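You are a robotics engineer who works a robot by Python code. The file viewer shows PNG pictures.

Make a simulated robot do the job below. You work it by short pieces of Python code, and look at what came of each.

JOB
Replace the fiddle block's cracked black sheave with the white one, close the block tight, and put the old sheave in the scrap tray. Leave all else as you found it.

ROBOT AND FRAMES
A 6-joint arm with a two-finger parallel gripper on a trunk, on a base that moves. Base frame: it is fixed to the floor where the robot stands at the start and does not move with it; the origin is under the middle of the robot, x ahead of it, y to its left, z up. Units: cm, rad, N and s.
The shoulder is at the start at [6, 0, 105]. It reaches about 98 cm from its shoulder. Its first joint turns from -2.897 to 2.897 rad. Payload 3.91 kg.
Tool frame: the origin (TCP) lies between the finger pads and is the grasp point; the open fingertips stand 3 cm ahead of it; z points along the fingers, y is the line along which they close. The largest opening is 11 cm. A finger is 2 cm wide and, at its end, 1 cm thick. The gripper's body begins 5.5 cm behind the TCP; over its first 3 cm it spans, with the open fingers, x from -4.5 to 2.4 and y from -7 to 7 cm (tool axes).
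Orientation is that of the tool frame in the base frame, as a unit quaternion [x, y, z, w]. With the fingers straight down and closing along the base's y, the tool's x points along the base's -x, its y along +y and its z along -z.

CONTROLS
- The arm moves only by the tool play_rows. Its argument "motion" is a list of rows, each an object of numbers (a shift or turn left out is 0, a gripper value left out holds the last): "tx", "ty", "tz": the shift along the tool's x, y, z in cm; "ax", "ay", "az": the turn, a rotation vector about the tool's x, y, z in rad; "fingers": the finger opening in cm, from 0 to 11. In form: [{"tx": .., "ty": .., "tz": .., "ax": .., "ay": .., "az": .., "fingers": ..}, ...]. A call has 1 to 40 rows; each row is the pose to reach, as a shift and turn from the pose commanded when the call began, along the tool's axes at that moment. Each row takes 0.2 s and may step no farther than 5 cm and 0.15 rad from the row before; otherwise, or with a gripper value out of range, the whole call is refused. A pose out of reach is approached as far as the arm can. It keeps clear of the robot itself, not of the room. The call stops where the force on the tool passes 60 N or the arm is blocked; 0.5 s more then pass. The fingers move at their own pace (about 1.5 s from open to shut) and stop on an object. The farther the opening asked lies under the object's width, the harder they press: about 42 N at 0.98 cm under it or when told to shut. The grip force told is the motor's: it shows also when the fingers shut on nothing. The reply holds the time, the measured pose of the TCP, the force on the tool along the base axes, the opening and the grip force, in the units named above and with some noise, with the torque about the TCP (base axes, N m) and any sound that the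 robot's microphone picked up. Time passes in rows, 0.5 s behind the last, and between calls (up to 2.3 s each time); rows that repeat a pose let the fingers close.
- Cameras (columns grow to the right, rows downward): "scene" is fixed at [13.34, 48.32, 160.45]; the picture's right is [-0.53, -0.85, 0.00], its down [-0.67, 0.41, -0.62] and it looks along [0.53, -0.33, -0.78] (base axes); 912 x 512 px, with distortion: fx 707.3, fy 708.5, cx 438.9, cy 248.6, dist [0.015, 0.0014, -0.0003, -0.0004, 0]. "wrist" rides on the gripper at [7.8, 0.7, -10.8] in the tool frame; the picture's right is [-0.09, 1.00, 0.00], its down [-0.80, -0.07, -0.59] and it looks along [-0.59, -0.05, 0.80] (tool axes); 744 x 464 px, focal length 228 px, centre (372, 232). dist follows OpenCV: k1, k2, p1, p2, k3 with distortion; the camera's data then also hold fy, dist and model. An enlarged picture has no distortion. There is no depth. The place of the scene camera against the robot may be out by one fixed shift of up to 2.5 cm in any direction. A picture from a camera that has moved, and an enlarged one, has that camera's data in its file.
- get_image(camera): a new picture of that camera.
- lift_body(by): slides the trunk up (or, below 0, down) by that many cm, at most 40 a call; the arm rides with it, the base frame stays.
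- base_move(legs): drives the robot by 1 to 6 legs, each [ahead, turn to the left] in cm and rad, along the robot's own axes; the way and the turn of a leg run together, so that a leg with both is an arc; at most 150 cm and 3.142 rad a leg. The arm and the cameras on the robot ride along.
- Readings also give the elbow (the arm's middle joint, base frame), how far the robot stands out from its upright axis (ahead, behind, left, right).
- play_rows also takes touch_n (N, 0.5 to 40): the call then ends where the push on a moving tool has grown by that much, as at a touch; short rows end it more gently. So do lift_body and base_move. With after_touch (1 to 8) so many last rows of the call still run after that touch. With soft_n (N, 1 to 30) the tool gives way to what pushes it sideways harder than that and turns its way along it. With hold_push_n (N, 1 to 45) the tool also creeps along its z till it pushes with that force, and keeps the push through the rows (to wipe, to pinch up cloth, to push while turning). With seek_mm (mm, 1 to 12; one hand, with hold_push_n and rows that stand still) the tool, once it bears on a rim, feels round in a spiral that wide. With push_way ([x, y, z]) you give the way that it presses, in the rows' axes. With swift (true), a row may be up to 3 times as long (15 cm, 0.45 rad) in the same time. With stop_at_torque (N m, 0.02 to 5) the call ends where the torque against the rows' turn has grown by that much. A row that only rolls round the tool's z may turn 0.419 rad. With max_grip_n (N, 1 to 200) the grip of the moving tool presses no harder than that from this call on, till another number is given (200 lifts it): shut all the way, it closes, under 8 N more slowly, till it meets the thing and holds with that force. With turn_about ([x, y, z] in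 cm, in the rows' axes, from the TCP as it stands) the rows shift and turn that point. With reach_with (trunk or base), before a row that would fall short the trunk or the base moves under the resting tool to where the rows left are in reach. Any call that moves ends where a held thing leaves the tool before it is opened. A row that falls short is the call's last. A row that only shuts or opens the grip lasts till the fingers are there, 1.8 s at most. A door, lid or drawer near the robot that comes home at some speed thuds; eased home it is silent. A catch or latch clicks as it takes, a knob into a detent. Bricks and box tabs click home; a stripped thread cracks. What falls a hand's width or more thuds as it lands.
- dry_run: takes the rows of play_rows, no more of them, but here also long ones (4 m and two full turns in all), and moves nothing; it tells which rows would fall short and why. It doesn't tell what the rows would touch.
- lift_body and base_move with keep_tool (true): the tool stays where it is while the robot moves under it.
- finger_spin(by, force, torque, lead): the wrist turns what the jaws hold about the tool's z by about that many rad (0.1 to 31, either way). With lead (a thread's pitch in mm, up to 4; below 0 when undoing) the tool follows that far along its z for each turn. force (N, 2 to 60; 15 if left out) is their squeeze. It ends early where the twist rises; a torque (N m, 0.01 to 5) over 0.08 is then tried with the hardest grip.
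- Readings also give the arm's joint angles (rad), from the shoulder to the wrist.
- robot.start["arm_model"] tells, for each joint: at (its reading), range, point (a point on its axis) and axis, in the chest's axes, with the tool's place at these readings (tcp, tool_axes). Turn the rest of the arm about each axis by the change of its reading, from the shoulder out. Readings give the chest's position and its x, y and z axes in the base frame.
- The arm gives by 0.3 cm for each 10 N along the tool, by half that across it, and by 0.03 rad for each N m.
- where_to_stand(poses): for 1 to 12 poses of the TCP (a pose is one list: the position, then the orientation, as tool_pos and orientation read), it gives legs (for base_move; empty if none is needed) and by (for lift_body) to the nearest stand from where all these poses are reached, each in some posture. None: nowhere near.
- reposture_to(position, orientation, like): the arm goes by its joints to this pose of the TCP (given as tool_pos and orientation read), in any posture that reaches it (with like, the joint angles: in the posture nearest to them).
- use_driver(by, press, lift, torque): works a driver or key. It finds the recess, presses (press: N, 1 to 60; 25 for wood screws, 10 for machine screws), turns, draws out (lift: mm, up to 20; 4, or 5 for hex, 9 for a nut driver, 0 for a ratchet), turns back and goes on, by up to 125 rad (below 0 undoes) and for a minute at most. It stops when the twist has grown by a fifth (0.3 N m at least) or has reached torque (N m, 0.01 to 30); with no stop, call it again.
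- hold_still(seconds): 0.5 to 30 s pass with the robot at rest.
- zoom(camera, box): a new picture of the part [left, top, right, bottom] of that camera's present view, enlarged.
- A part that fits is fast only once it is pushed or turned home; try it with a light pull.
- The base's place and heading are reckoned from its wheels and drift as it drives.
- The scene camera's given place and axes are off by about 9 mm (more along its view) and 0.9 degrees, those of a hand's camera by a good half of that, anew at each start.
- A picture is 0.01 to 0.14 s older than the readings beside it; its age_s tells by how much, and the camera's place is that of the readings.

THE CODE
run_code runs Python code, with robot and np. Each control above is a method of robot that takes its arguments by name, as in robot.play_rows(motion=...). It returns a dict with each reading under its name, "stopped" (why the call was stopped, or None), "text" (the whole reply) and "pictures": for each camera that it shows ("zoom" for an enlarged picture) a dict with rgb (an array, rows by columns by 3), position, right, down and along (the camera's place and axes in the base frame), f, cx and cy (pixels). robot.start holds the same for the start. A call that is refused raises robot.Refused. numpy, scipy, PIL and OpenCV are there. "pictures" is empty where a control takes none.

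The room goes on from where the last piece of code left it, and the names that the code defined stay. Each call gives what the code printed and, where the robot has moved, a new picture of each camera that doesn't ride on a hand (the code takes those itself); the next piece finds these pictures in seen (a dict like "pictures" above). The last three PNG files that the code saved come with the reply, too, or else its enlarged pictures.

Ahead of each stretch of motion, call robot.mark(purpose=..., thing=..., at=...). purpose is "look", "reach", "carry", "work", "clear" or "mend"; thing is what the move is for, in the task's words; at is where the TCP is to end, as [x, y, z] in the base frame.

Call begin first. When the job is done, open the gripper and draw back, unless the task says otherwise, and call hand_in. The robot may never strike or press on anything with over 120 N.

Request:
begin()

```text
The code runs in /workdir/runs/start0.
clock: 0.0
tool_pos: [47.78, -13.47, 111.2]
orientation: [0.0, 1.0, 0.0, -0.001]
wrist_force: [0.0, 0.0, -0.7]
wrist_torque: [-0.01, 0.01, 0.02]
gripper_width: 11.01
grasp_force: 0.2
joint angles: [0.314, 0.129, 0.0, 1.887, 0.0, 1.126, -0.314]
elbow: [14.33, -2.73, 144.12]
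trunk travel left (down, up): [-47.5, 13.5]
robot x, y, heading: [-0.09, 0.14, -0.003]
stands out: [52.9, 26.0, 26.3, 26.3]
chest position: [0.07, -0.02, 104.88]
chest axes: [[1.0, 0.0, -0.0001], [0.0, 1.0, 0.0], [0.0001, 0.0, 1.0]]
at 0 s; pictures: scene
```

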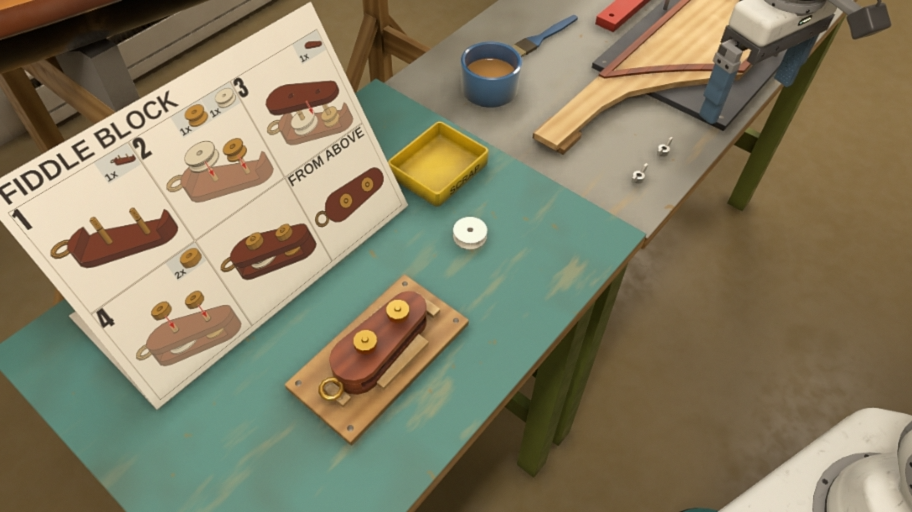

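```python
from PIL import Image
print({k:v for k,v in robot.start.items() if k not in('pictures','text')})
for k,p in robot.start['pictures'].items(): print(k,{a:b for a,b in p.items() if a!='rgb'})
def sv(p,n): Image.fromarray(np.asarray(p['rgb']).astype('uint8')).save(n)
z1=robot.zoom(camera='scene',box=[0,0,420,420]); sv(z1['pictures']['zoom'],'a.png')
z2=robot.zoom(camera='scene',box=[280,265,480,445]); sv(z2['pictures']['zoom'],'b.png')
w=robot.get_image(camera='wrist'); sv(w['pictures']['wrist'],'c.png')
print({a:b for a,b in z2['pictures']['zoom'].items() if a!='rgb'})
print({a:b for a,b in w['pictures']['wrist'].items() if a!='rgb'})
```

```text
{'stopped': None, 'clock': 0.0, 'tool_pos': [47.78, -13.47, 111.2], 'orientation': [0.0, 1.0, 0.0, -0.001], 'wrist_force': [0.0, 0.0, -0.7], 'wrist_torque': [-0.01, 0.01, 0.02], 'gripper_width': 11.01, 'grasp_force': 0.2, 'joint angles': [0.314, 0.129, 0.0, 1.887, 0.0, 1.126, -0.314], 'elbow': [14.33, -2.73, 144.12], 'trunk travel left (down, up)': [-47.5, 13.5], 'robot x, y, heading': [-0.09, 0.14, -0.003], 'stands out': [52.9, 26.0, 26.3, 26.3], 'chest position': [0.07, -0.02, 104.88], 'chest axes': [[1.0, 0.0, -0.0001], [0.0, 1.0, 0.0], [0.0001, 0.0, 1.0]], 'arm_model': {'at': [0.31433, 0.12881, 0.0, 1.88688, 0.0, 1.12591, -0.31433], 'range': [[-2.86234, 2.86234], [-1.46608, 2.05949], [0.0, 0.0], [0.03491, 2.56563], [-2.86234, 2.86234], [-2.00713, 2.00713], [-3.00197, 3.00197]], 'point': [[5.99, 0.0, -15.98], [5.99, 0.0, 0.02], [7.45, -0.48, 11.92], [14.44, -2.75, 39.2], [26.15, -6.56, 37.52], [47.75, -13.58, 26.69], [47.75, -13.58, 19.69]], 'axis': [[0.0001, 0.0, -1.0], [0.3092, 0.951, 0.0], [0.0, 0.0, 0.0], [0.3092, 0.951, 0.0], [0.8585, -0.2791, -0.4303], [0.3092, 0.951, 0.0], [0.0001, -0.0001, -1.0]], 'slides': [False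, False, False, False, False, False, False], 'tcp': [47.75, -13.58, 6.19], 'tool_axes': [[-1.0, 0.0, -0.0001], [0.0, 1.0, -0.0001], [0.0001, -0.0001, -1.0]]}}
scene {'position': array([ 13.34,  48.32, 160.45]), 'right': array([-0.5261, -0.8504,  0.    ]), 'down': array([-0.6665,  0.4123, -0.6211]), 'along': array([ 0.5282, -0.3267, -0.7838]), 'f': 707.3, 'cx': 438.9, 'cy': 248.6, 'fy': 708.5, 'dist': array([ 0.015 ,  0.0014, -0.0003, -0.0004,  0.    ]), 'model': 'radial', 'age_s': 0.028}
wrist {'position': array([ 39.86, -12.81, 121.97]), 'right': array([ 0.0878,  0.9961, -0.    ]), 'down': array([ 0.8015, -0.0706,  0.5937]), 'along': array([ 0.5914, -0.0521, -0.8046]), 'f': 227.9, 'cx': 372.0, 'cy': 232.0, 'age_s': 0.033}
{'position': array([ 13.34,  48.32, 160.45]), 'right': array([-0.5261, -0.8504,  0.    ]), 'down': array([-0.6665,  0.4123, -0.6211]), 'along': array([ 0.5282, -0.3267, -0.7838]), 'f': 2024.9, 'cx': 624.3, 'cy': -47.1, 'age_s': 0.028}
{'position': array([ 39.86, -12.81, 121.97]), 'right': array([ 0.0878,  0.9961, -0.    ]), 'down': array([ 0.8015, -0.0706,  0.5937]), 'along': array([ 0.5914, -0.0521, -0.8046]), 'f': 227.9, 'cx': 372.0, 'cy': 232.0, 'age_s': 0.033}
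at 0 s; pictures: a.png, b.png, c.png
```

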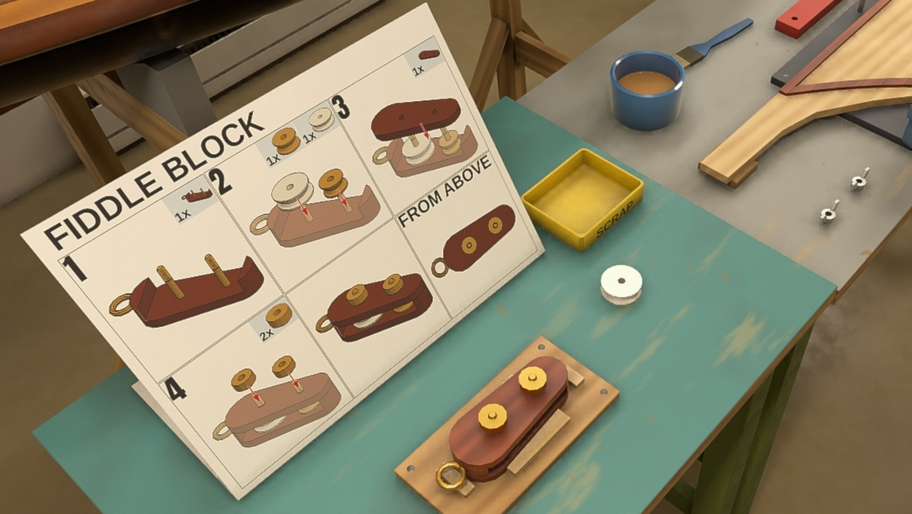

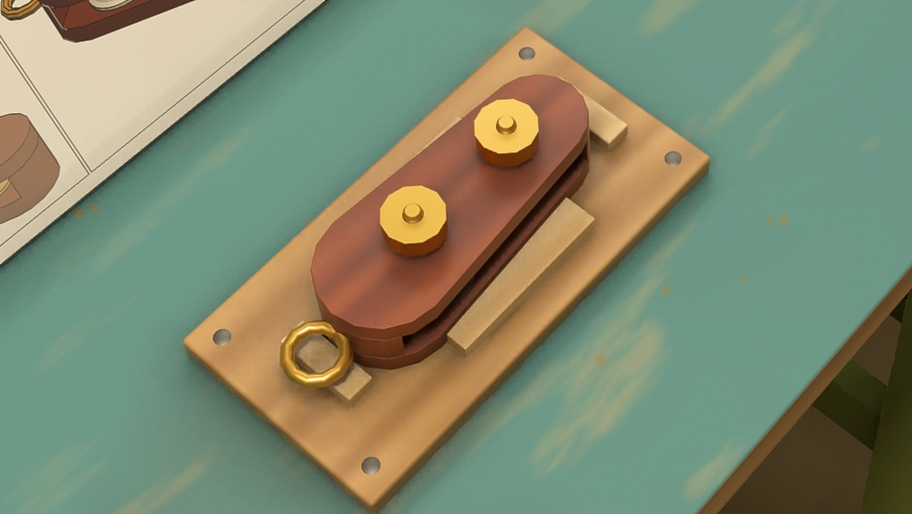

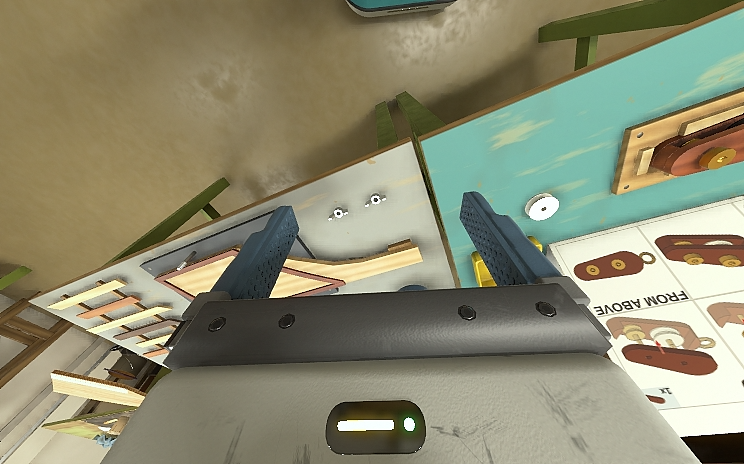

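```python
z1=robot.zoom(camera='scene',box=[130,60,400,220]); sv(z1['pictures']['zoom'],'a.png')
z3=robot.zoom(camera='scene',box=[30,190,330,380]); sv(z3['pictures']['zoom'],'b.png')
w=robot.zoom(camera='wrist',box=[480,70,744,250]); sv(w['pictures']['zoom'],'c.png')
W0=w['pictures']['zoom']
print({a:b for a,b in W0.items() if a!='rgb'})
```

```text
{'position': array([ 39.86, -12.81, 121.97]), 'right': array([ 0.0878,  0.9961, -0.    ]), 'down': array([ 0.8015, -0.0706,  0.5937]), 'along': array([ 0.5914, -0.0521, -0.8046]), 'f': 587.4, 'cx': -214.9, 'cy': 417.6, 'age_s': 0.033}
at 0 s; pictures: a.png, b.png, c.png
```

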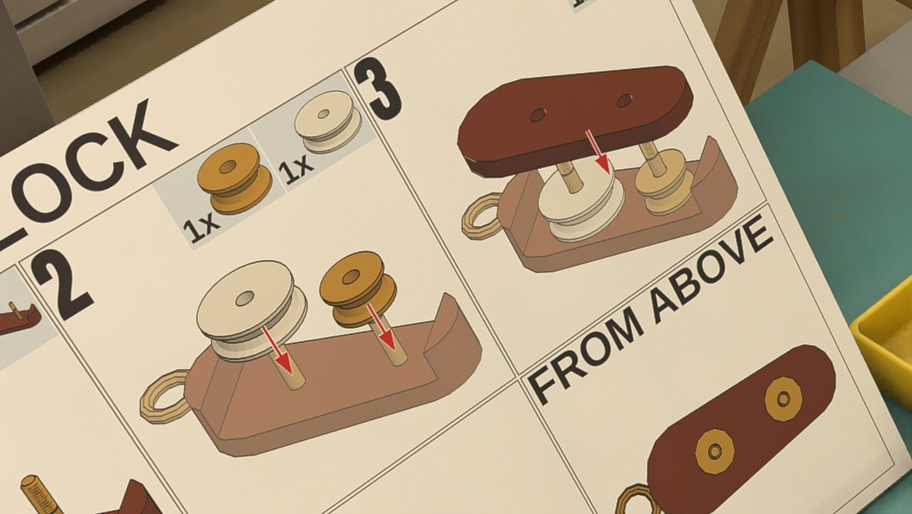

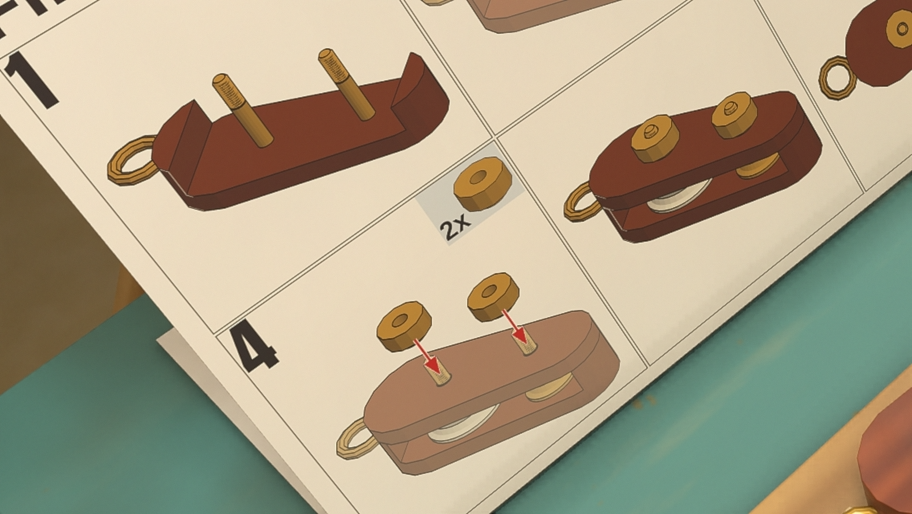

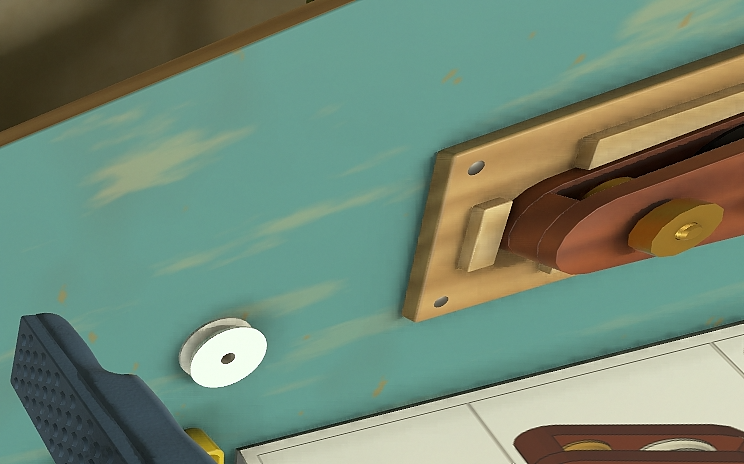

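```python
import cv2
from scipy.spatial.transform import Rotation as Rot
def ray(p,u,v):
    if 'dist' in p and p.get('dist') is not None:
        K=np.array([[p['f'],0,p['cx']],[0,p.get('fy',p['f']),p['cy']],[0,0,1.]])
        x,y=cv2.undistortPoints(np.array([[[u,v]]],float),K,np.array(p['dist'],float))[0,0]
    else:
        x=(u-p['cx'])/p['f'];y=(v-p['cy'])/p['f']
    d=np.array(p['right'])*x+np.array(p['down'])*y+np.array(p['along'])
    return np.array(p['position'],float),d/np.linalg.norm(d)
def onz(p,u,v,z):
    o,d=ray(p,u,v);return o+d*(z-o[2])/d[2]
def tri(*obs):
    A=np.zeros((3,3));b=np.zeros(3);rs=[]
    for p,u,v in obs:
        o,d=ray(p,u,v);M=np.eye(3)-np.outer(d,d);A+=M;b+=M@o;rs.append((o,M))
    X=np.linalg.solve(A,b)
    return X.round(2),[round(float(np.linalg.norm(M@(X-o))),2) for o,M in rs]
def proj(p,X):
    d=np.array(X)-p['position'];z=d@p['along']
    return np.array([p['cx']+p['f']*(d@p['right'])/z,p['cy']+p['f']*(d@p['down'])/z])
S0=z2['pictures']['zoom']
SC=robot.start['pictures']['scene']
print('screw near small end, front',tri((S0,673,158),(W0,476,168)))
print('screw small end, back',tri((S0,527,53),(W0,441,301)))
print('pin small',tri((S0,506.5,122),(W0,688,232)))
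print('white',tri((SC,470,229.5),(W0,228,358)))
Wf=robot.get_image(camera='wrist')['pictures']['wrist']
print('table corner',tri((SC,645,233),(Wf,420,141)))
z4=robot.zoom(camera='scene',box=[380,110,520,260]); S1=z4['pictures']['zoom']; sv(S1,'a.png')
z4=robot.zoom(camera='scene',box=[310,285,462,405]); S2=z4['pictures']['zoom']; sv(S2,'b.png')
```

```text
screw near small end, front (array([50.86, 22.69, 89.38]), [0.08, 0.08])
screw small end, back (array([58.67, 25.17, 89.39]), [0.07, 0.07])
pin small (array([53.11, 29.1 , 94.3 ]), [0.05, 0.05])
white (array([61.55, 13.68, 89.58]), [0.09, 0.09])
table corner (array([49.69, -6.63, 87.89]), [0.34, 0.34])
at 0 s; pictures: a.png, b.png
```

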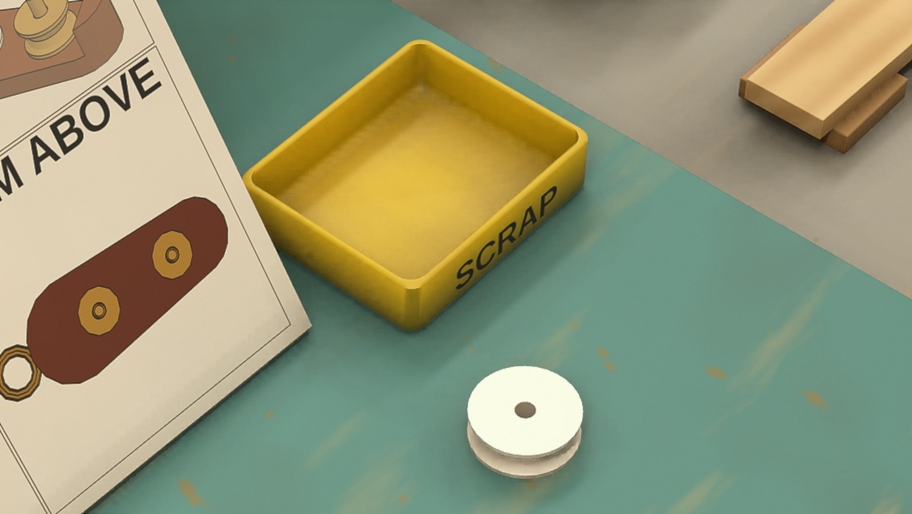

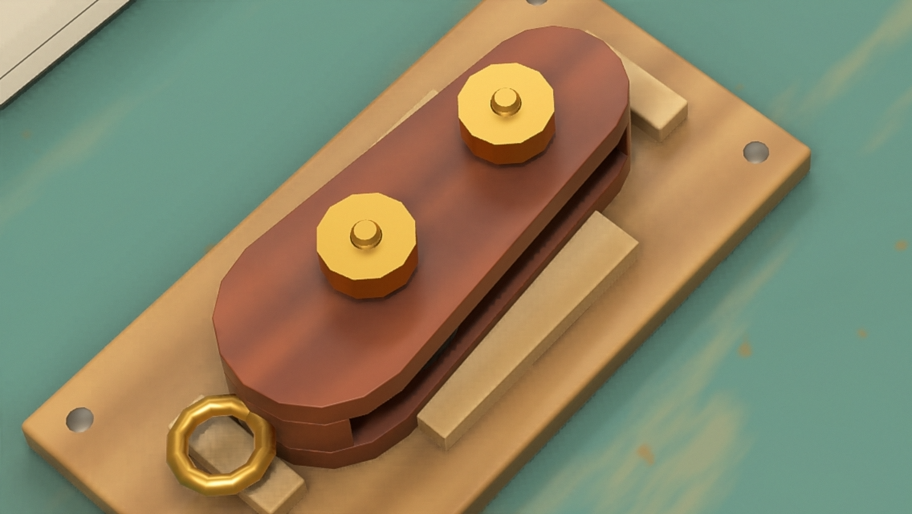

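```python
np.set_printoptions(precision=2,suppress=True)
print('pinS',onz(S2,505.5,99,94.3),'pinL',onz(S2,365.5,231,94.3))
print('nutS top', onz(S2,458,105,93.9),onz(S2,555,104,93.9),onz(S2,506,104,93.9))
print('nutL top', onz(S2,316,238,93.9),onz(S2,417,235,93.9),onz(S2,366.5,236.5,93.9))
for uv in [(553,26),(600,38),(629,85),(622,122),(420,350),(375,396),(325,408),(275,404),(236,376),(213,320),(221,277),(245,243),(500,43)]:
    print(uv,onz(S2,*uv,92.8))
print('board',[onz(S0,*uv,89.35) for uv in [(527,27),(710,157),(373,508),(184,343)]])
print('screws',[onz(S0,*uv,89.38) for uv in [(527,53),(673,158),(371,465),(221,337)]])
print('white',onz(S1,467,411,89.58),onz(S1,583,410,89.58),onz(S1,525,410,89.58),onz(S1,514,410,89.58),onz(S1,536,410,89.58))
print('tray',[onz(S1,*uv,91) for uv in [(420,39),(589,133),(413,289),(243,179)]], onz(S1,413,333,88))
print('sheet bottom',onz(SC,408,209,88),onz(SC,158,408,88), 'back', onz(SC,70,314,88))
print('table',[onz(SC,*uv,88) for uv in [(645,233),(410,511),(376,80),(0,343),(125,511)]])
print(robot.start['text'])
```

```text
pinS [53.14 29.14 94.3 ] pinL [51.53 34.12 94.3 ]
nutS top [53.87 30.18 93.9 ] [52.56 28.   93.9 ] [53.24 29.09 93.9 ]
nutL top [52.24 35.2  93.9 ] [50.97 32.98 93.9 ] [51.61 34.09 93.9 ]
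(553, 26) [55.43 26.44 92.8 ]
(600, 38) [54.42 25.55 92.8 ]
(629, 85) [52.69 25.67 92.8 ]
(622, 122) [51.78 26.44 92.8 ]
(420, 350) [48.62 34.27 92.8 ]
(375, 396) [48.07 35.84 92.8 ]
(325, 408) [48.43 37.05 92.8 ]
(275, 404) [49.18 38.05 92.8 ]
(236, 376) [50.39 38.52 92.8 ]
(213, 320) [52.12 38.31 92.8 ]
(221, 277) [53.14 37.58 92.8 ]
(245, 243) [53.72 36.61 92.8 ]
(500, 43) [55.7  27.94 92.8 ]
board [array([59.98, 24.45, 89.35]), array([50.2 , 21.34, 89.35]), array([43.95, 40.26, 89.35]), array([53.81, 43.41, 89.35])]
screws [array([58.76, 25.16, 89.38]), array([50.95, 22.69, 89.38]), array([45.48, 39.55, 89.38]), array([53.27, 42.08, 89.38])]
white [62.74 15.57 89.58] [60.46 11.79 89.58] [61.62 13.66 89.58] [61.84 14.02 89.58] [61.4  13.31 89.58]
tray [array([80.2 ,  6.85, 91.  ]), array([71.67,  3.98, 91.  ]), array([68.06, 14.69, 91.  ]), array([76.81, 17.36, 91.  ])] [68.4  14.49 88.  ]
sheet bottom [70.25 18.09 88.  ] [59.4  56.35 88.  ] back [77.09 61.47 88.  ]
table [array([50.  , -6.55, 88.  ]), array([35.02, 38.34, 88.  ]), array([96.85,  8.56, 88.  ]), array([77.26, 69.4 , 88.  ]), array([50.17, 62.67, 88.  ])]
clock: 0.0
tool_pos: [47.78, -13.47, 111.2]
orientation: [0.0, 1.0, 0.0, -0.001]
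wrist_force: [0.0, 0.0, -0.7]
wrist_torque: [-0.01, 0.01, 0.02]
gripper_width: 11.01
grasp_force: 0.2
joint angles: [0.314, 0.129, 0.0, 1.887, 0.0, 1.126, -0.314]
elbow: [14.33, -2.73, 144.12]
trunk travel left (down, up): [-47.5, 13.5]
robot x, y, heading: [-0.09, 0.14, -0.003]
stands out: [52.9, 26.0, 26.3, 26.3]
chest position: [0.07, -0.02, 104.88]
chest axes: [[1.0, 0.0, -0.0001], [0.0, 1.0, 0.0], [0.0001, 0.0, 1.0]]
at 0 s; pictures: none, as the robot has not moved
```

```python
for i in range(3):
    r=robot.get_image(camera='wrist'); print({k:v for k,v in r.items() if k!='pictures'}); p=r['pictures']['wrist']; print(p['position'].tolist(),p['right'].tolist(),p['along'].tolist())
FL=robot.zoom(camera='wrist',box=[200,190,386,306])['pictures']['zoom']; sv(FL,'a.png')
FR=robot.zoom(camera='wrist',box=[420,180,606,296])['pictures']['zoom']; sv(FR,'b.png')
W1=robot.zoom(camera='wrist',box=[600,105,744,200])['pictures']['zoom']; sv(W1,'c.png')
R0=Rot.from_quat([0,1,0,0])
def Ryaw(deg): return Rot.from_euler('z',deg,degrees=True)*R0
ps=[[53.1,29.1,96],[51.5,34.1,93],[61.6,13.7,91.2],[74,10.7,93],[50,12,91.2]]
print(robot.where_to_stand(poses=[p+Ryaw(-72).as_quat().tolist() for p in ps])['text'])
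```

```text
{'stopped': None, 'text': 'taken', 'taken': ''}
[39.86, -12.81, 121.97] [0.0878, 0.9961, -0.0] [0.5914, -0.0521, -0.8046]
{'stopped': None, 'text': 'taken', 'taken': ''}
[39.86, -12.81, 121.97] [0.0878, 0.9961, -0.0] [0.5914, -0.0521, -0.8046]
{'stopped': None, 'text': 'taken', 'taken': ''}
[39.86, -12.81, 121.97] [0.0878, 0.9961, -0.0] [0.5914, -0.0521, -0.8046]
legs: [[7.5, 0.0]]
by: 0.0
at 0 s; pictures: scene, a.png, b.png, c.png
```

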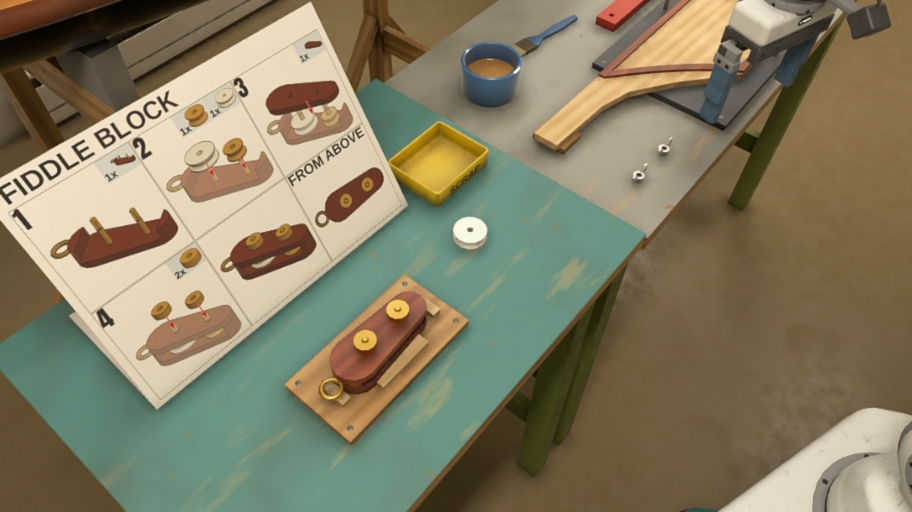

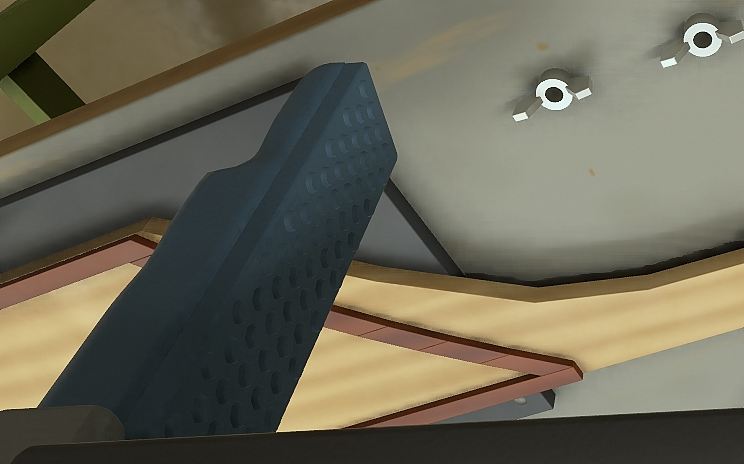

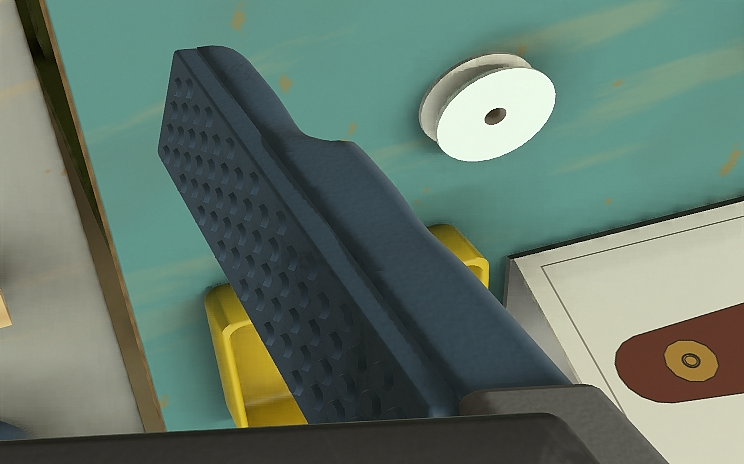

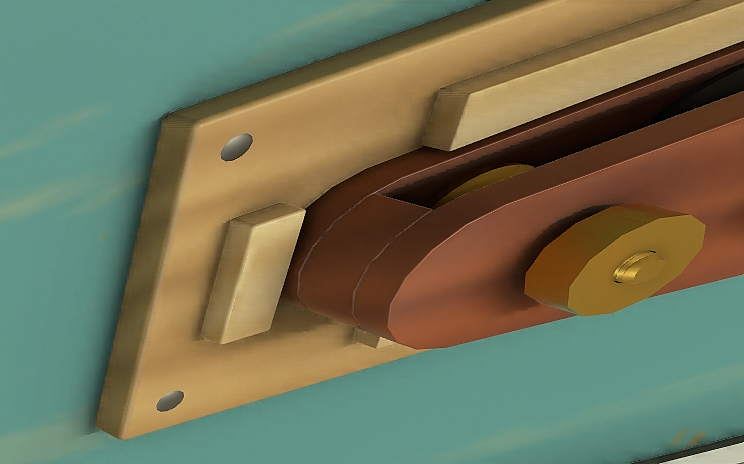

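```python
ST={'pos':np.array(robot.start['tool_pos']),'R':Rot.from_quat(robot.start['orientation'])}
def toolray(p,u,v,st=None):
    st=st or ST
    o,d=ray(p,u,v);return st['R'].inv().apply(o-st['pos']),st['R'].inv().apply(d)
for p,uv,y in [(FL,(365,63),-5.5),(FL,(397,156),-5.5),(FR,(175,51),5.5),(FR,(158,151),5.5)]:
    o,d=toolray(p,*uv);print(o,'at y',o+d*(y-o[1])/d[1],'at z3',o+d*(3-o[2])/d[2])
def row(P,R,f=None,base=None):
    b=base or ST
    t=b['R'].inv().apply(np.array(P,float)-b['pos']);a=(b['R'].inv()*R).as_rotvec()
    d=dict(tx=float(t[0]),ty=float(t[1]),tz=float(t[2]),ax=float(a[0]),ay=float(a[1]),az=float(a[2]))
    if f is not None:d['fingers']=float(f)
    return d
for p in ps+[[74,10.7,100],[73,10,92]]:
    print(p,robot.dry_run(motion=[row(p,Ryaw(-72))])['text'])
    print('   ',robot.where_to_stand(poses=[p+Ryaw(-72).as_quat().tolist()])['text'].replace('\n',' '))
```

```text
[  7.94   0.66 -10.75] at y [ 0.65 -5.5   2.78] at z3 [ 0.53 -5.6   3.  ]
[  7.94   0.66 -10.75] at y [-1.31 -5.5   2.78] at z3 [-1.46 -5.6   3.  ]
[  7.94   0.66 -10.75] at y [1.37 5.5  1.39] at z3 [0.49 6.14 3.  ]
[  7.94   0.66 -10.75] at y [-0.4  5.5  1.4] at z3 [-1.49  6.14  3.  ]
[53.1, 29.1, 96] every row is in reach
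    legs: [] by: 0.0
[51.5, 34.1, 93] every row is in reach
    legs: [] by: 0.0
[61.6, 13.7, 91.2] every row is in reach
    legs: [] by: 0.0
[74, 10.7, 93] every row is in reach
    legs: [[7.5, 0.0]] by: 0.0
[50, 12, 91.2] every row is in reach
    legs: [] by: 0.0
[74, 10.7, 100] every row is in reach
    legs: [[7.5, 0.0]] by: 10.0
[73, 10, 92] every row is in reach
    legs: [[7.5, 0.0]] by: 0.0
at 0 s; pictures: scene
```

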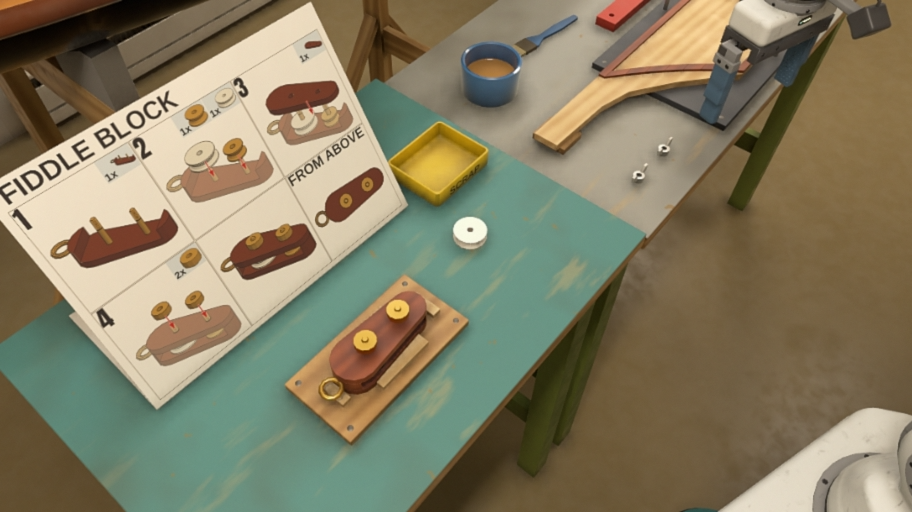

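```python
from scipy.optimize import least_squares
def flood(p,seed,tol=22,blur=1.0):
    im=cv2.GaussianBlur(np.asarray(p['rgb']).astype(np.float32),(0,0),blur)
    c=im[seed[1]-2:seed[1]+3,seed[0]-2:seed[0]+3].reshape(-1,3).mean(0)
    m=(np.linalg.norm(im-c,axis=2)<tol).astype(np.uint8)
    n,l=cv2.connectedComponents(m);return (l==l[seed[1],seed[0]]).astype(np.uint8)
def outer(m):
    cs,_=cv2.findContours(m,cv2.RETR_EXTERNAL,cv2.CHAIN_APPROX_NONE);return max(cs,key=len)[:,0,:].astype(float)
def fit12(P):
    P=P[:,:2];c=P.mean(0);best=None
    for a0 in np.radians([0,7,15,22]):
        def f(x):
            d=P-x[:2];r=np.hypot(*d.T);th=(np.arctan2(d[:,1],d[:,0])-x[3]+np.pi/12)%(np.pi/6)-np.pi/12
            return r*np.cos(th)-x[2]
        s=least_squares(f,[*c,1.2,a0],loss='soft_l1',f_scale=0.02)
        if best is None or s.cost<best.cost:best=s
    x=best.x;return x[:2].round(3).tolist(),round(2*x[2],3),round(np.degrees(x[3])%30,1),round(float(np.std(best.fun)),4)
for seed in [(480,100),(340,235)]:
    C=outer(flood(S2,seed,50));P=np.array([onz(S2,u,v,93.9) for u,v in C]);print(fit12(P))
```

```text
([53.282, 29.083], np.float64(2.453), np.float64(3.0), 0.0081)
([51.657, 34.092], np.float64(2.462), np.float64(2.5), 0.0069)
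at 0 s; pictures: none, as the robot has not moved
```

```python
from scipy.interpolate import PchipInterpolator
LOG=[]
def yaw_of(R):
    y=R.apply([0,1,0]);return (np.degrees(np.arctan2(y[1],y[0]))-90+135)%360-135
def upd(r,show=True):
    ST['pos']=np.array(r['tool_pos'],float);ST['R']=Rot.from_quat(r['orientation']);ST['w']=r['gripper_width'];LOG.append(r)
    if show:print('t',r['clock'],'pos',r['tool_pos'],'yaw %.1f'%yaw_of(ST['R']),'zax',ST['R'].apply([0,0,1]).round(4).tolist(),'F',r['wrist_force'],'T',r['wrist_torque'],'w',r['gripper_width'],'g',r['grasp_force'],'stop',r['stopped'])
    return r
ST['w']=11.0
def path(wps,yaw=None,f=None,v=18,blend=2.0,yspan=(0,1),fspan=(0,1),wmax=0.13):
    """rounded polyline with eased speed; returns rows"""
    P=[ST['pos'].copy()]+[np.array(w,float) for w in wps];pts=[P[0]]
    for i in range(1,len(P)-1):
        a=P[i-1]-P[i];b=P[i+1]-P[i];la=np.linalg.norm(a);lb=np.linalg.norm(b)
        A=P[i]+a/la*min(blend,la*.5);B=P[i]+b/lb*min(blend*2,lb*.5)
        pts+=[(1-t)**2*A+2*t*(1-t)*P[i]+t*t*B for t in np.linspace(0,1,20)]
    pts.append(P[-1]);pts=np.array(pts);s=np.r_[0,np.cumsum(np.linalg.norm(np.diff(pts,axis=0),axis=1)+1e-9)]
    y0=yaw_of(ST['R']);y1=y0 if yaw is None else yaw
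    n=max(2,int(np.ceil(s[-1]/(v*.2))))
    sm=lambda t,sp:(1-np.cos(np.pi*np.clip((t-sp[0])/(sp[1]-sp[0]),0,1)))/2
    while True:
        t=np.arange(0,n+1)/n;e=sm(t,(0,1));Y=y0+(y1-y0)*sm(t,yspan)
        if np.diff(e).max()*s[-1]<4.8 and np.radians(np.abs(np.diff(Y)).max())<wmax:break
        n+=1
    rows=[]
    for k in range(1,n+1):
        p=[np.interp(e[k]*s[-1],s,pts[:,j]) for j in range(3)]
        ff=None if (f is None or t[k]<fspan[0]) else f
        rows.append(row(p,Ryaw(Y[k]),ff))
    return rows
def go(wps,yaw=None,f=None,kw=None,**k):
    return upd(robot.play_rows(motion=path(wps,yaw,f,**k),**(kw or {})))
def wpic(box=None):
    p=robot.get_image(camera='wrist')['pictures']['wrist'] if box is None else robot.zoom(camera='wrist',box=[int(b) for b in box])['pictures']['zoom']
    p['st']=dict(ST);return p
def spic(box):
    return robot.zoom(camera='scene',box=[int(b) for b in box])['pictures']['zoom']
def wat(full,X,mag=4):
    u,v=proj(full,X);w=744/mag/2;h=464/mag/2
    u=np.clip(u,w,744-w);v=np.clip(v,h,464-h);return wpic([u-w,v-h,u+w,v+h])
for p in (W0,W1,FL,FR,Wf):p['st']=dict(ST)
robot.mark(purpose='reach',thing="fiddle block's nut at the narrow end",at=[53.2,29.1,96.2])
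go([[53.2,29.1,109],[53.2,29.1,104]],yaw=33,f=4.2)
A0=wpic();sv(A0,'a.png')
A1=wat(A0,[52.2,32,91],2.2);sv(A1,'b.png')
A2=wat(A0,ST['pos']-[0,0,3],6);sv(A2,'c.png')
```

```text
t 3.6 pos [53.15, 28.98, 103.84] yaw 32.8 zax [0.0036, -0.0052, -1.0] F [-0.7, 0.6, 0.0] T [-0.02, -0.01, 0.01] w 4.23 g 0.1 stop None
at 4 s; pictures: scene, a.png, b.png, c.png
```

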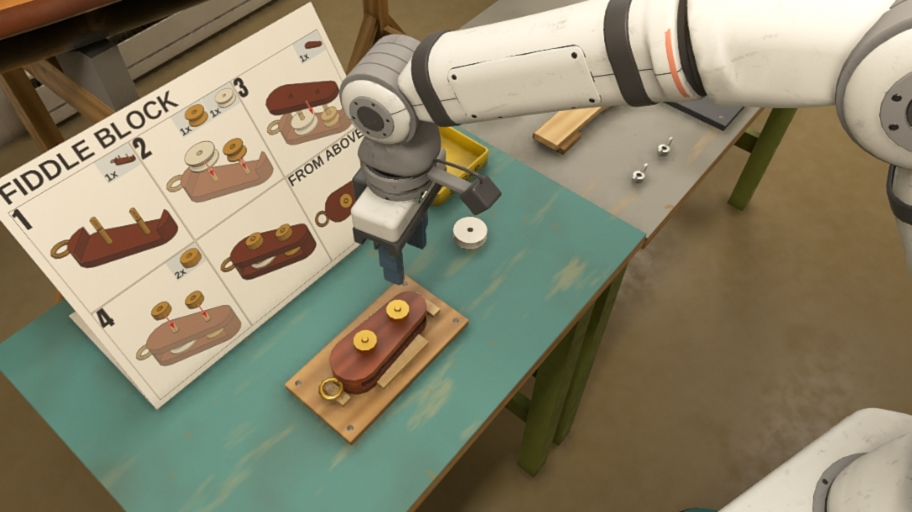

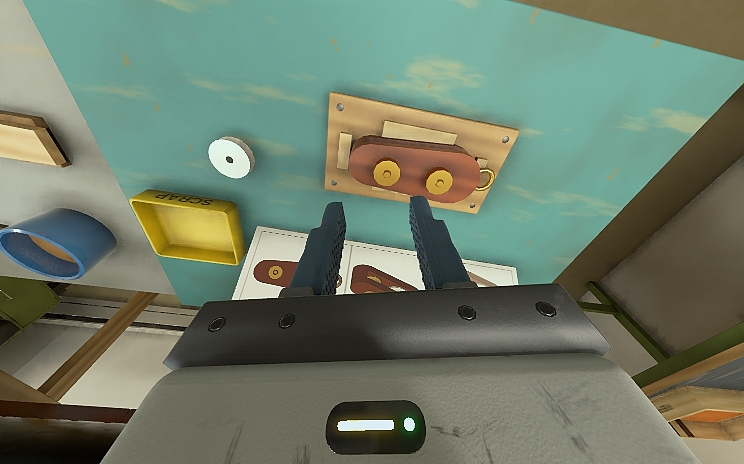

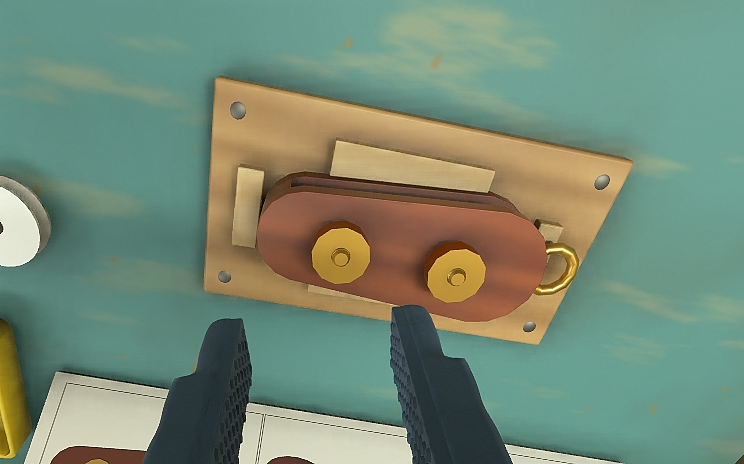

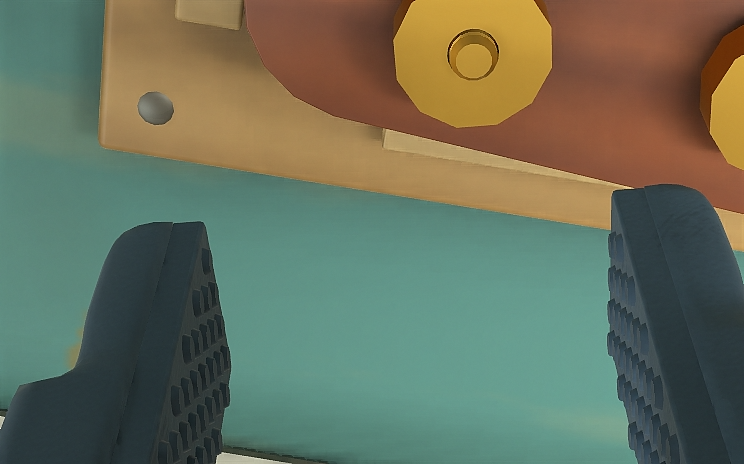

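```python
print(LOG[-1]['text'])
np.set_printoptions(precision=3,suppress=True)
def camR(p): return Rot.from_matrix(np.array([p['right'],p['down'],p['along']]).T)
for p in (Wf,A0):
    print((p['st']['R'].inv()*camR(p)).as_matrix().T.round(4).tolist(), p['st']['R'].inv().apply(p['position']-p['st']['pos']))
for p,uv in [(A2,(204,221)),(A2,(611,191))]:
    o,d=toolray(p,*uv);print('at z3',o+d*(3-o[2])/d[2])
PT={'s1':[58.76,25.16,89.38],'s2':[50.95,22.69,89.38],'s3':[45.48,39.55,89.38],'s4':[53.27,42.08,89.38],'nS':[53.28,29.08,93.9],'nL':[51.66,34.09,93.9],'wh':[61.6,13.66,89.58]}
AZ={k:wat(A0,X,6) for k,X in PT.items()}
def sat(X,mag=6):
    u,v=proj(SC,X);w=912/mag/2;h=512/mag/2;return spic([u-w,v-h,u+w,v+h])
SZ={k:sat(X) for k,X in PT.items()}
def tiles(Z,name,r=100,pts=None):
    T=[];pts=pts or PT
    for k,p in Z.items():
        u,v=proj(p,pts[k]).round().astype(int);im=cv2.copyMakeBorder(np.asarray(p['rgb']).astype('uint8'),300,300,300,300,cv2.BORDER_CONSTANT)
        t=im[v+300-r:v+300+r,u+300-r:u+300+r].copy();cv2.putText(t,f'{k} {u-r},{v-r}',(2,12),0,0.4,(255,255,255));T.append(t)
    while len(T)%4:T.append(T[0]*0)
    Image.fromarray(np.vstack([np.hstack(T[i:i+4]) for i in range(0,len(T),4)])).save(name)
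tiles(AZ,'a.png');tiles(SZ,'b.png');sv(AZ['nS'],'c.png')
```

```text
clock: 3.6
tool_pos: [53.15, 28.98, 103.84]
orientation: [-0.282, 0.959, -0.003, 0.001]
wrist_force: [-0.7, 0.6, 0.0]
wrist_torque: [-0.02, -0.01, 0.01]
gripper_width: 4.23
grasp_force: 0.1
joint angles: [-0.553, 0.463, 0.0, 1.618, -0.007, 1.063, -0.014]
elbow: [23.94, 11.15, 139.29]
joints allow a turn about the tool's z of: [2.967, -2.967]
trunk travel left (down, up): [-47.5, 13.5]
robot x, y, heading: [-0.09, 0.14, -0.003]
stands out: [58.7, 26.0, 35.1, 26.3]
chest position: [0.07, -0.01, 104.88]
chest axes: [[1.0, 0.0, -0.0001], [0.0, 1.0, -0.0001], [0.0001, 0.0001, 1.0]]
[[-0.0878, 0.9961, -0.0002], [-0.8004, -0.0706, -0.5953], [-0.5931, -0.0521, 0.8035]] [  7.942   0.66  -10.754]
[[-0.0894, 0.996, -0.0015], [-0.8013, -0.0728, -0.5938], [-0.5916, -0.0519, 0.8046]] [  7.786   0.783 -10.827]
at z3 [ 0.384 -1.929  3.   ]
at z3 [0.349 2.707 3.   ]
at 4 s; pictures: a.png, b.png, c.png
```

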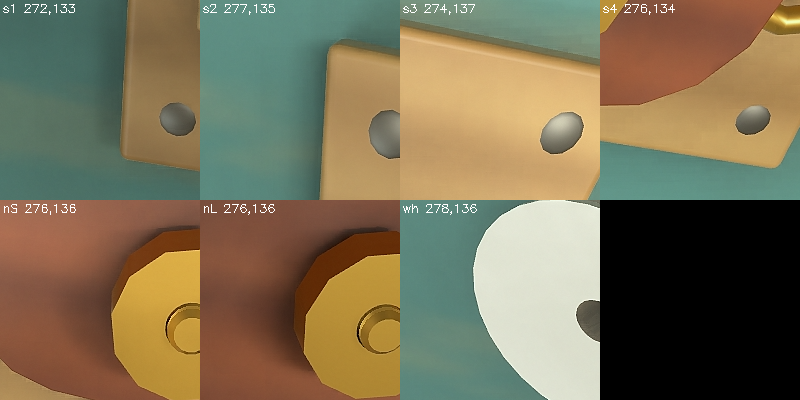

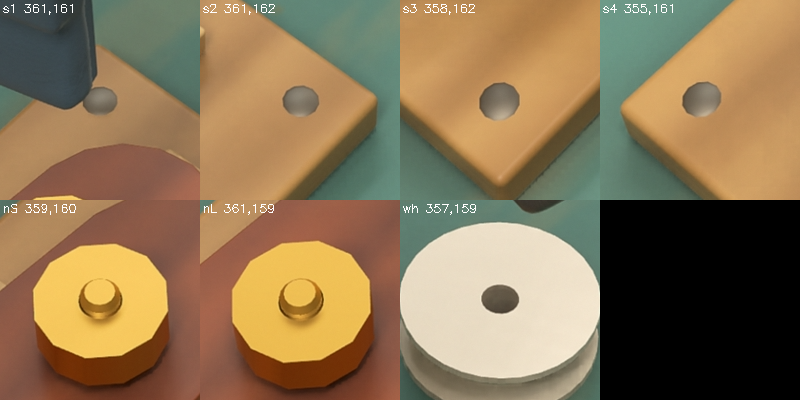

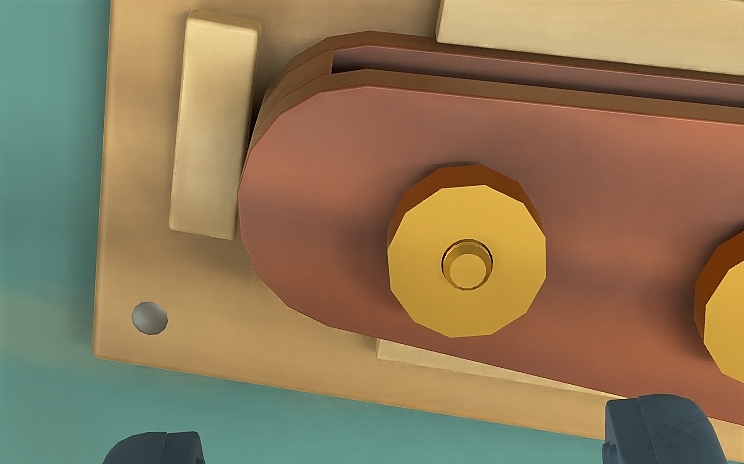

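```python
CM_R=Rot.from_matrix(np.array([[-0.0878,0.9961,0],[-0.8015,-0.0706,-0.5937],[-0.5914,-0.0521,0.8046]]).T);CM_t=np.array([7.82,0.69,-10.8])
def tool_of(p):
    R=camR(p)*CM_R.inv();return np.array(p['position'])-R.apply(CM_t),R
AM=robot.start['arm_model']
def fk(r):
    q=np.array(r['joint angles']);P=np.array(AM['tcp'],float);R=Rot.from_matrix(np.array(AM['tool_axes']).T)
    for j in range(6,-1,-1):
        ax=np.array(AM['axis'][j],float)
        if not ax.any():continue
        Q=Rot.from_rotvec(ax/np.linalg.norm(ax)*(q[j]-AM['at'][j]));pt=np.array(AM['point'][j]);P=pt+Q.apply(P-pt);R=Q*R
    return P+r['chest position'],R
for p,r in((Wf,robot.start),(A0,LOG[-1])):
    t,R=tool_of(p);print('cam',t,yaw_of(R),R.apply([0,0,1]));t,R=fk(r);print('fk ',t,yaw_of(R),R.apply([0,0,1]))
OBS=[] # (kind,pic,name,u,v,sigma px)
def add(kind,p,name,u,v,s=1.5):OBS.append((kind,p,name,u,v,s))
for k,(u,v) in dict(s1=(272+177.5,133+118.5),s3=(274+162,137+132.5),s4=(276+153,134+120),nS=(467,264),nL=(276+182,136+128)).items():add('w',AZ[k],k,u,v)
add('w',A1,'s2',237.7,110.3,1);add('w',A0,'wh',229.3,159.3,0.7)
for k,(u,v) in dict(s1=(361+100,161+100.5),s2=(361+100.5,162+101),s3=(358+99.5,162+101.5),s4=(355+101.5,161+99.5),nS=(359+100.5,160+100.5),nL=(361+101,159+100.5),wh=(357+100,159+99)).items():add('s',SZ[k],k,u,v)
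add('w',W1,'s2',236,147);add('w',W1,'s1',170,401);add('w',W1,'nS',636,266);add('w',FR,'wh',495,116)
FO=[(FL,365,63,1,-1,11.0),(FL,397,156,-1,-1,11.0),(FR,175,51,1,1,11.0),(FR,158,151,-1,1,11.0),(A2,204,221,1,-1,4.21),(A2,611,191,1,1,4.21)]
CAL={'w':np.zeros(6),'s':np.zeros(6)}
def campose(p,kind,c=None):
    c=CAL[kind] if c is None else c
    if kind=='w':
        if '_t' not in p:p['_t']=tool_of(p)
        t,R=p['_t'];return t+R.apply(CM_t+c[:3]),R*CM_R*Rot.from_rotvec(c[3:])
    return np.array(p['position'])+c[:3],camR(p)*Rot.from_rotvec(c[3:])
def pj(p,o,R,X):
    d=R.inv().apply(np.array(X,float)-o);return np.array([p['cx']+p['f']*d[...,0]/d[...,2],p['cy']+p['f']*d[...,1]/d[...,2]]).T
def BA():
    names=sorted({o[2] for o in OBS})
    def f(x):
        cw,cs,fg=x[:6],x[6:12],x[12:15];X=dict(zip(names,x[15:].reshape(-1,3)));r=[]
        for kind,p,n,u,v,s in OBS:r+=list((pj(p,*campose(p,kind,cw if kind=='w' else cs),X[n])-[u,v])/s)
        for p,u,v,sx,sy,w in FO:r+=list((pj(p,CM_t+cw[:3],CM_R*Rot.from_rotvec(cw[3:]),[sx*fg[0],sy*(w/2+fg[1]),fg[2]])-[u,v])/2.0)
        r+=list(cw[:3]/0.5)+list(cw[3:]/0.009)+list(cs[:3]/1.5)+list(cs[3:]/0.016)+[(fg[0]-1)/.2,(fg[1]-.1)/.2,(fg[2]-3)/.15]
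        zs=np.array([X[k][2] for k in('s1','s2','s3','s4')]);r+=list((zs-zs.mean())/.02)+[(X['nS'][2]-X['nL'][2])/.02]
        return np.array(r)
    s=least_squares(f,np.r_[CAL['w'],CAL['s'],1,.1,3,np.ravel([PT[n] for n in names])]);x=s.x;sd=np.sqrt(np.diag(np.linalg.inv(s.jac.T@s.jac)))
    CAL['w']=x[:6];CAL['s']=x[6:12];print('w',x[:6],sd[:6],'\ns',x[6:12],'\nfg',x[12:15],'rms',np.sqrt(np.mean(s.fun**2)))
    for i,n in enumerate(names):PT[n]=x[15+3*i:18+3*i];print(n,PT[n],sd[15+3*i:18+3*i])
    return s
s=BA();print(s.fun.round(1))
```

```text
cam [ 47.68 -13.5  111.17] 0.0 [ 0. -0. -1.]
fk  [ 47.82  -13.585 111.057] 5.45875252555561e-07 [-0.  0. -1.]
cam [ 53.127  29.08  103.867] 32.68166054071327 [ 0.003 -0.004 -1.   ]
fk  [ 53.212  28.945 103.728] 32.682569231724074 [ 0.001 -0.007 -1.   ]
w [ 0.166 -0.239  0.608  0.001 -0.004 -0.003] [0.078 0.044 0.166 0.004 0.003 0.001] 
s [-1.249  1.804  1.849 -0.009 -0.001  0.002] 
fg [0.953 0.101 2.964] rms 0.3333447895941665
nL [51.707 35.638 92.244] [0.082 0.066 0.223]
nS [53.367 30.414 92.244] [0.092 0.048 0.223]
s1 [59.191 26.287 87.242] [0.122 0.059 0.216]
s2 [51.01  23.675 87.241] [0.095 0.049 0.217]
s3 [45.364 41.381 87.243] [0.068 0.075 0.219]
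s4 [53.546 43.989 87.242] [0.095 0.088 0.218]
wh [62.092 14.264 87.518] [0.122 0.084 0.196]
[-0.3  0.2 -0.1  0.  -0.  -0.1  0.2 -0.3 -0.   0.1  0.1 -0.1  0.1  0.4
 -0.1  0.2  0.  -0.1 -0.   0.1 -0.1 -0.  -0.1 -0.2  0.1  0.1  0.1 -0.
  0.1  0.1  0.1 -0.2 -0.   0.3 -0.  -0.2  0.1 -0.1 -0.   0.  -0.2 -0.5
  0.  -0.  -0.   0.5  0.1 -0.1  0.3 -0.5  1.2  0.1 -0.5 -0.3 -0.8  1.2
  1.2 -0.6 -0.1  0.1 -0.2  0.  -0.2  0.  -0.1  0.1  0.  -0. ]
at 4 s; pictures: none, as the robot has not moved
```

```python
def sync(show=True):
    p=robot.get_image(camera='wrist')['pictures']['wrist'];t,R=tool_of(p);d=ST['pos']-t;ST['pos']=t;ST['R']=R;p['st']=dict(ST)
    if show:print('   cam-pose',t.round(2),'yaw %.1f'%yaw_of(R),R.apply([0,0,1]).round(4).tolist(),'read-cam (tool axes)',R.inv().apply(d).round(2))
    return p
def cray(p,u,v,kind='w'):
    o,R=campose(p,kind);return o,R.apply([(u-p['cx'])/p['f'],(v-p['cy'])/p['f'],1])
def cz(p,u,v,z,kind='w'):
    o,d=cray(p,u,v,kind);return o+d*(z-o[2])/d[2]
def cproj(p,X,kind='w'):return pj(p,*campose(p,kind),X)
def wat(full,X,mag=6):
    u,v=cproj(full,X);w=744/mag/2;h=464/mag/2
    u=np.clip(u,w,744-w);v=np.clip(v,h,464-h);return wpic([u-w,v-h,u+w,v+h])
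def sat(X,mag=6):
    u,v=cproj(SC,X,'s');w=912/mag/2;h=512/mag/2
    u=np.clip(u,w,912-w);v=np.clip(v,h,512-h);return spic([u-w,v-h,u+w,v+h])
def svm(p,name,pts,kind='w'):
    im=np.asarray(p['rgb']).astype('uint8').copy()
    for X in pts:
        u,v=cproj(p,X,kind);cv2.drawMarker(im,(int(round(u)),int(round(v))),(255,0,255),cv2.MARKER_CROSS,9,1)
    Image.fromarray(im).save(name)
sync()
robot.mark(purpose='reach',thing="fiddle block's nut at the narrow end",at=[53.37,30.41,94.4])
go([[53.37,30.41,96.8]],yaw=33,v=10)
B0=sync()
BZ={k:wat(B0,X) for k,X in PT.items()}
sv(B0,'a.png');svm(BZ['nS'],'b.png',[PT['nS']]);print(cproj(BZ['nS'],PT['nS']))
def tiles(Z,name,r=100,kind='w'):
    T=[]
    for k,p in Z.items():
        u,v=cproj(p,PT[k],kind).round().astype(int);im=cv2.copyMakeBorder(np.asarray(p['rgb']).astype('uint8'),900,900,900,900,cv2.BORDER_CONSTANT)
        t=im[v+900-r:v+900+r,u+900-r:u+900+r].copy();cv2.putText(t,f'{k} {u-r},{v-r}',(2,12),0,0.4,(255,0,255));T.append(t)
    while len(T)%4:T.append(T[0]*0)
    Image.fromarray(np.vstack([np.hstack(T[i:i+4]) for i in range(0,len(T),4)])).save(name)
tiles(BZ,'c.png')
```

```text
cam-pose [ 53.13  29.08 103.87] yaw 32.7 [0.003, -0.0038, -1.0] read-cam (tool axes) [ 0.04 -0.1   0.03]
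t 4.9 pos [53.4, 30.38, 96.85] yaw 33.1 zax [-0.0017, 0.0058, -1.0] F [-0.2, 0.3, -0.3] T [0.0, 0.01, 0.03] w 4.23 g 0.1 stop None
   cam-pose [53.46 30.49 96.98] yaw 33.1 [-0.0018, 0.005, -1.0] read-cam (tool axes) [ 0.11 -0.06  0.13]
[376.76  234.075]
at 5 s; pictures: scene, a.png, b.png, c.png
```

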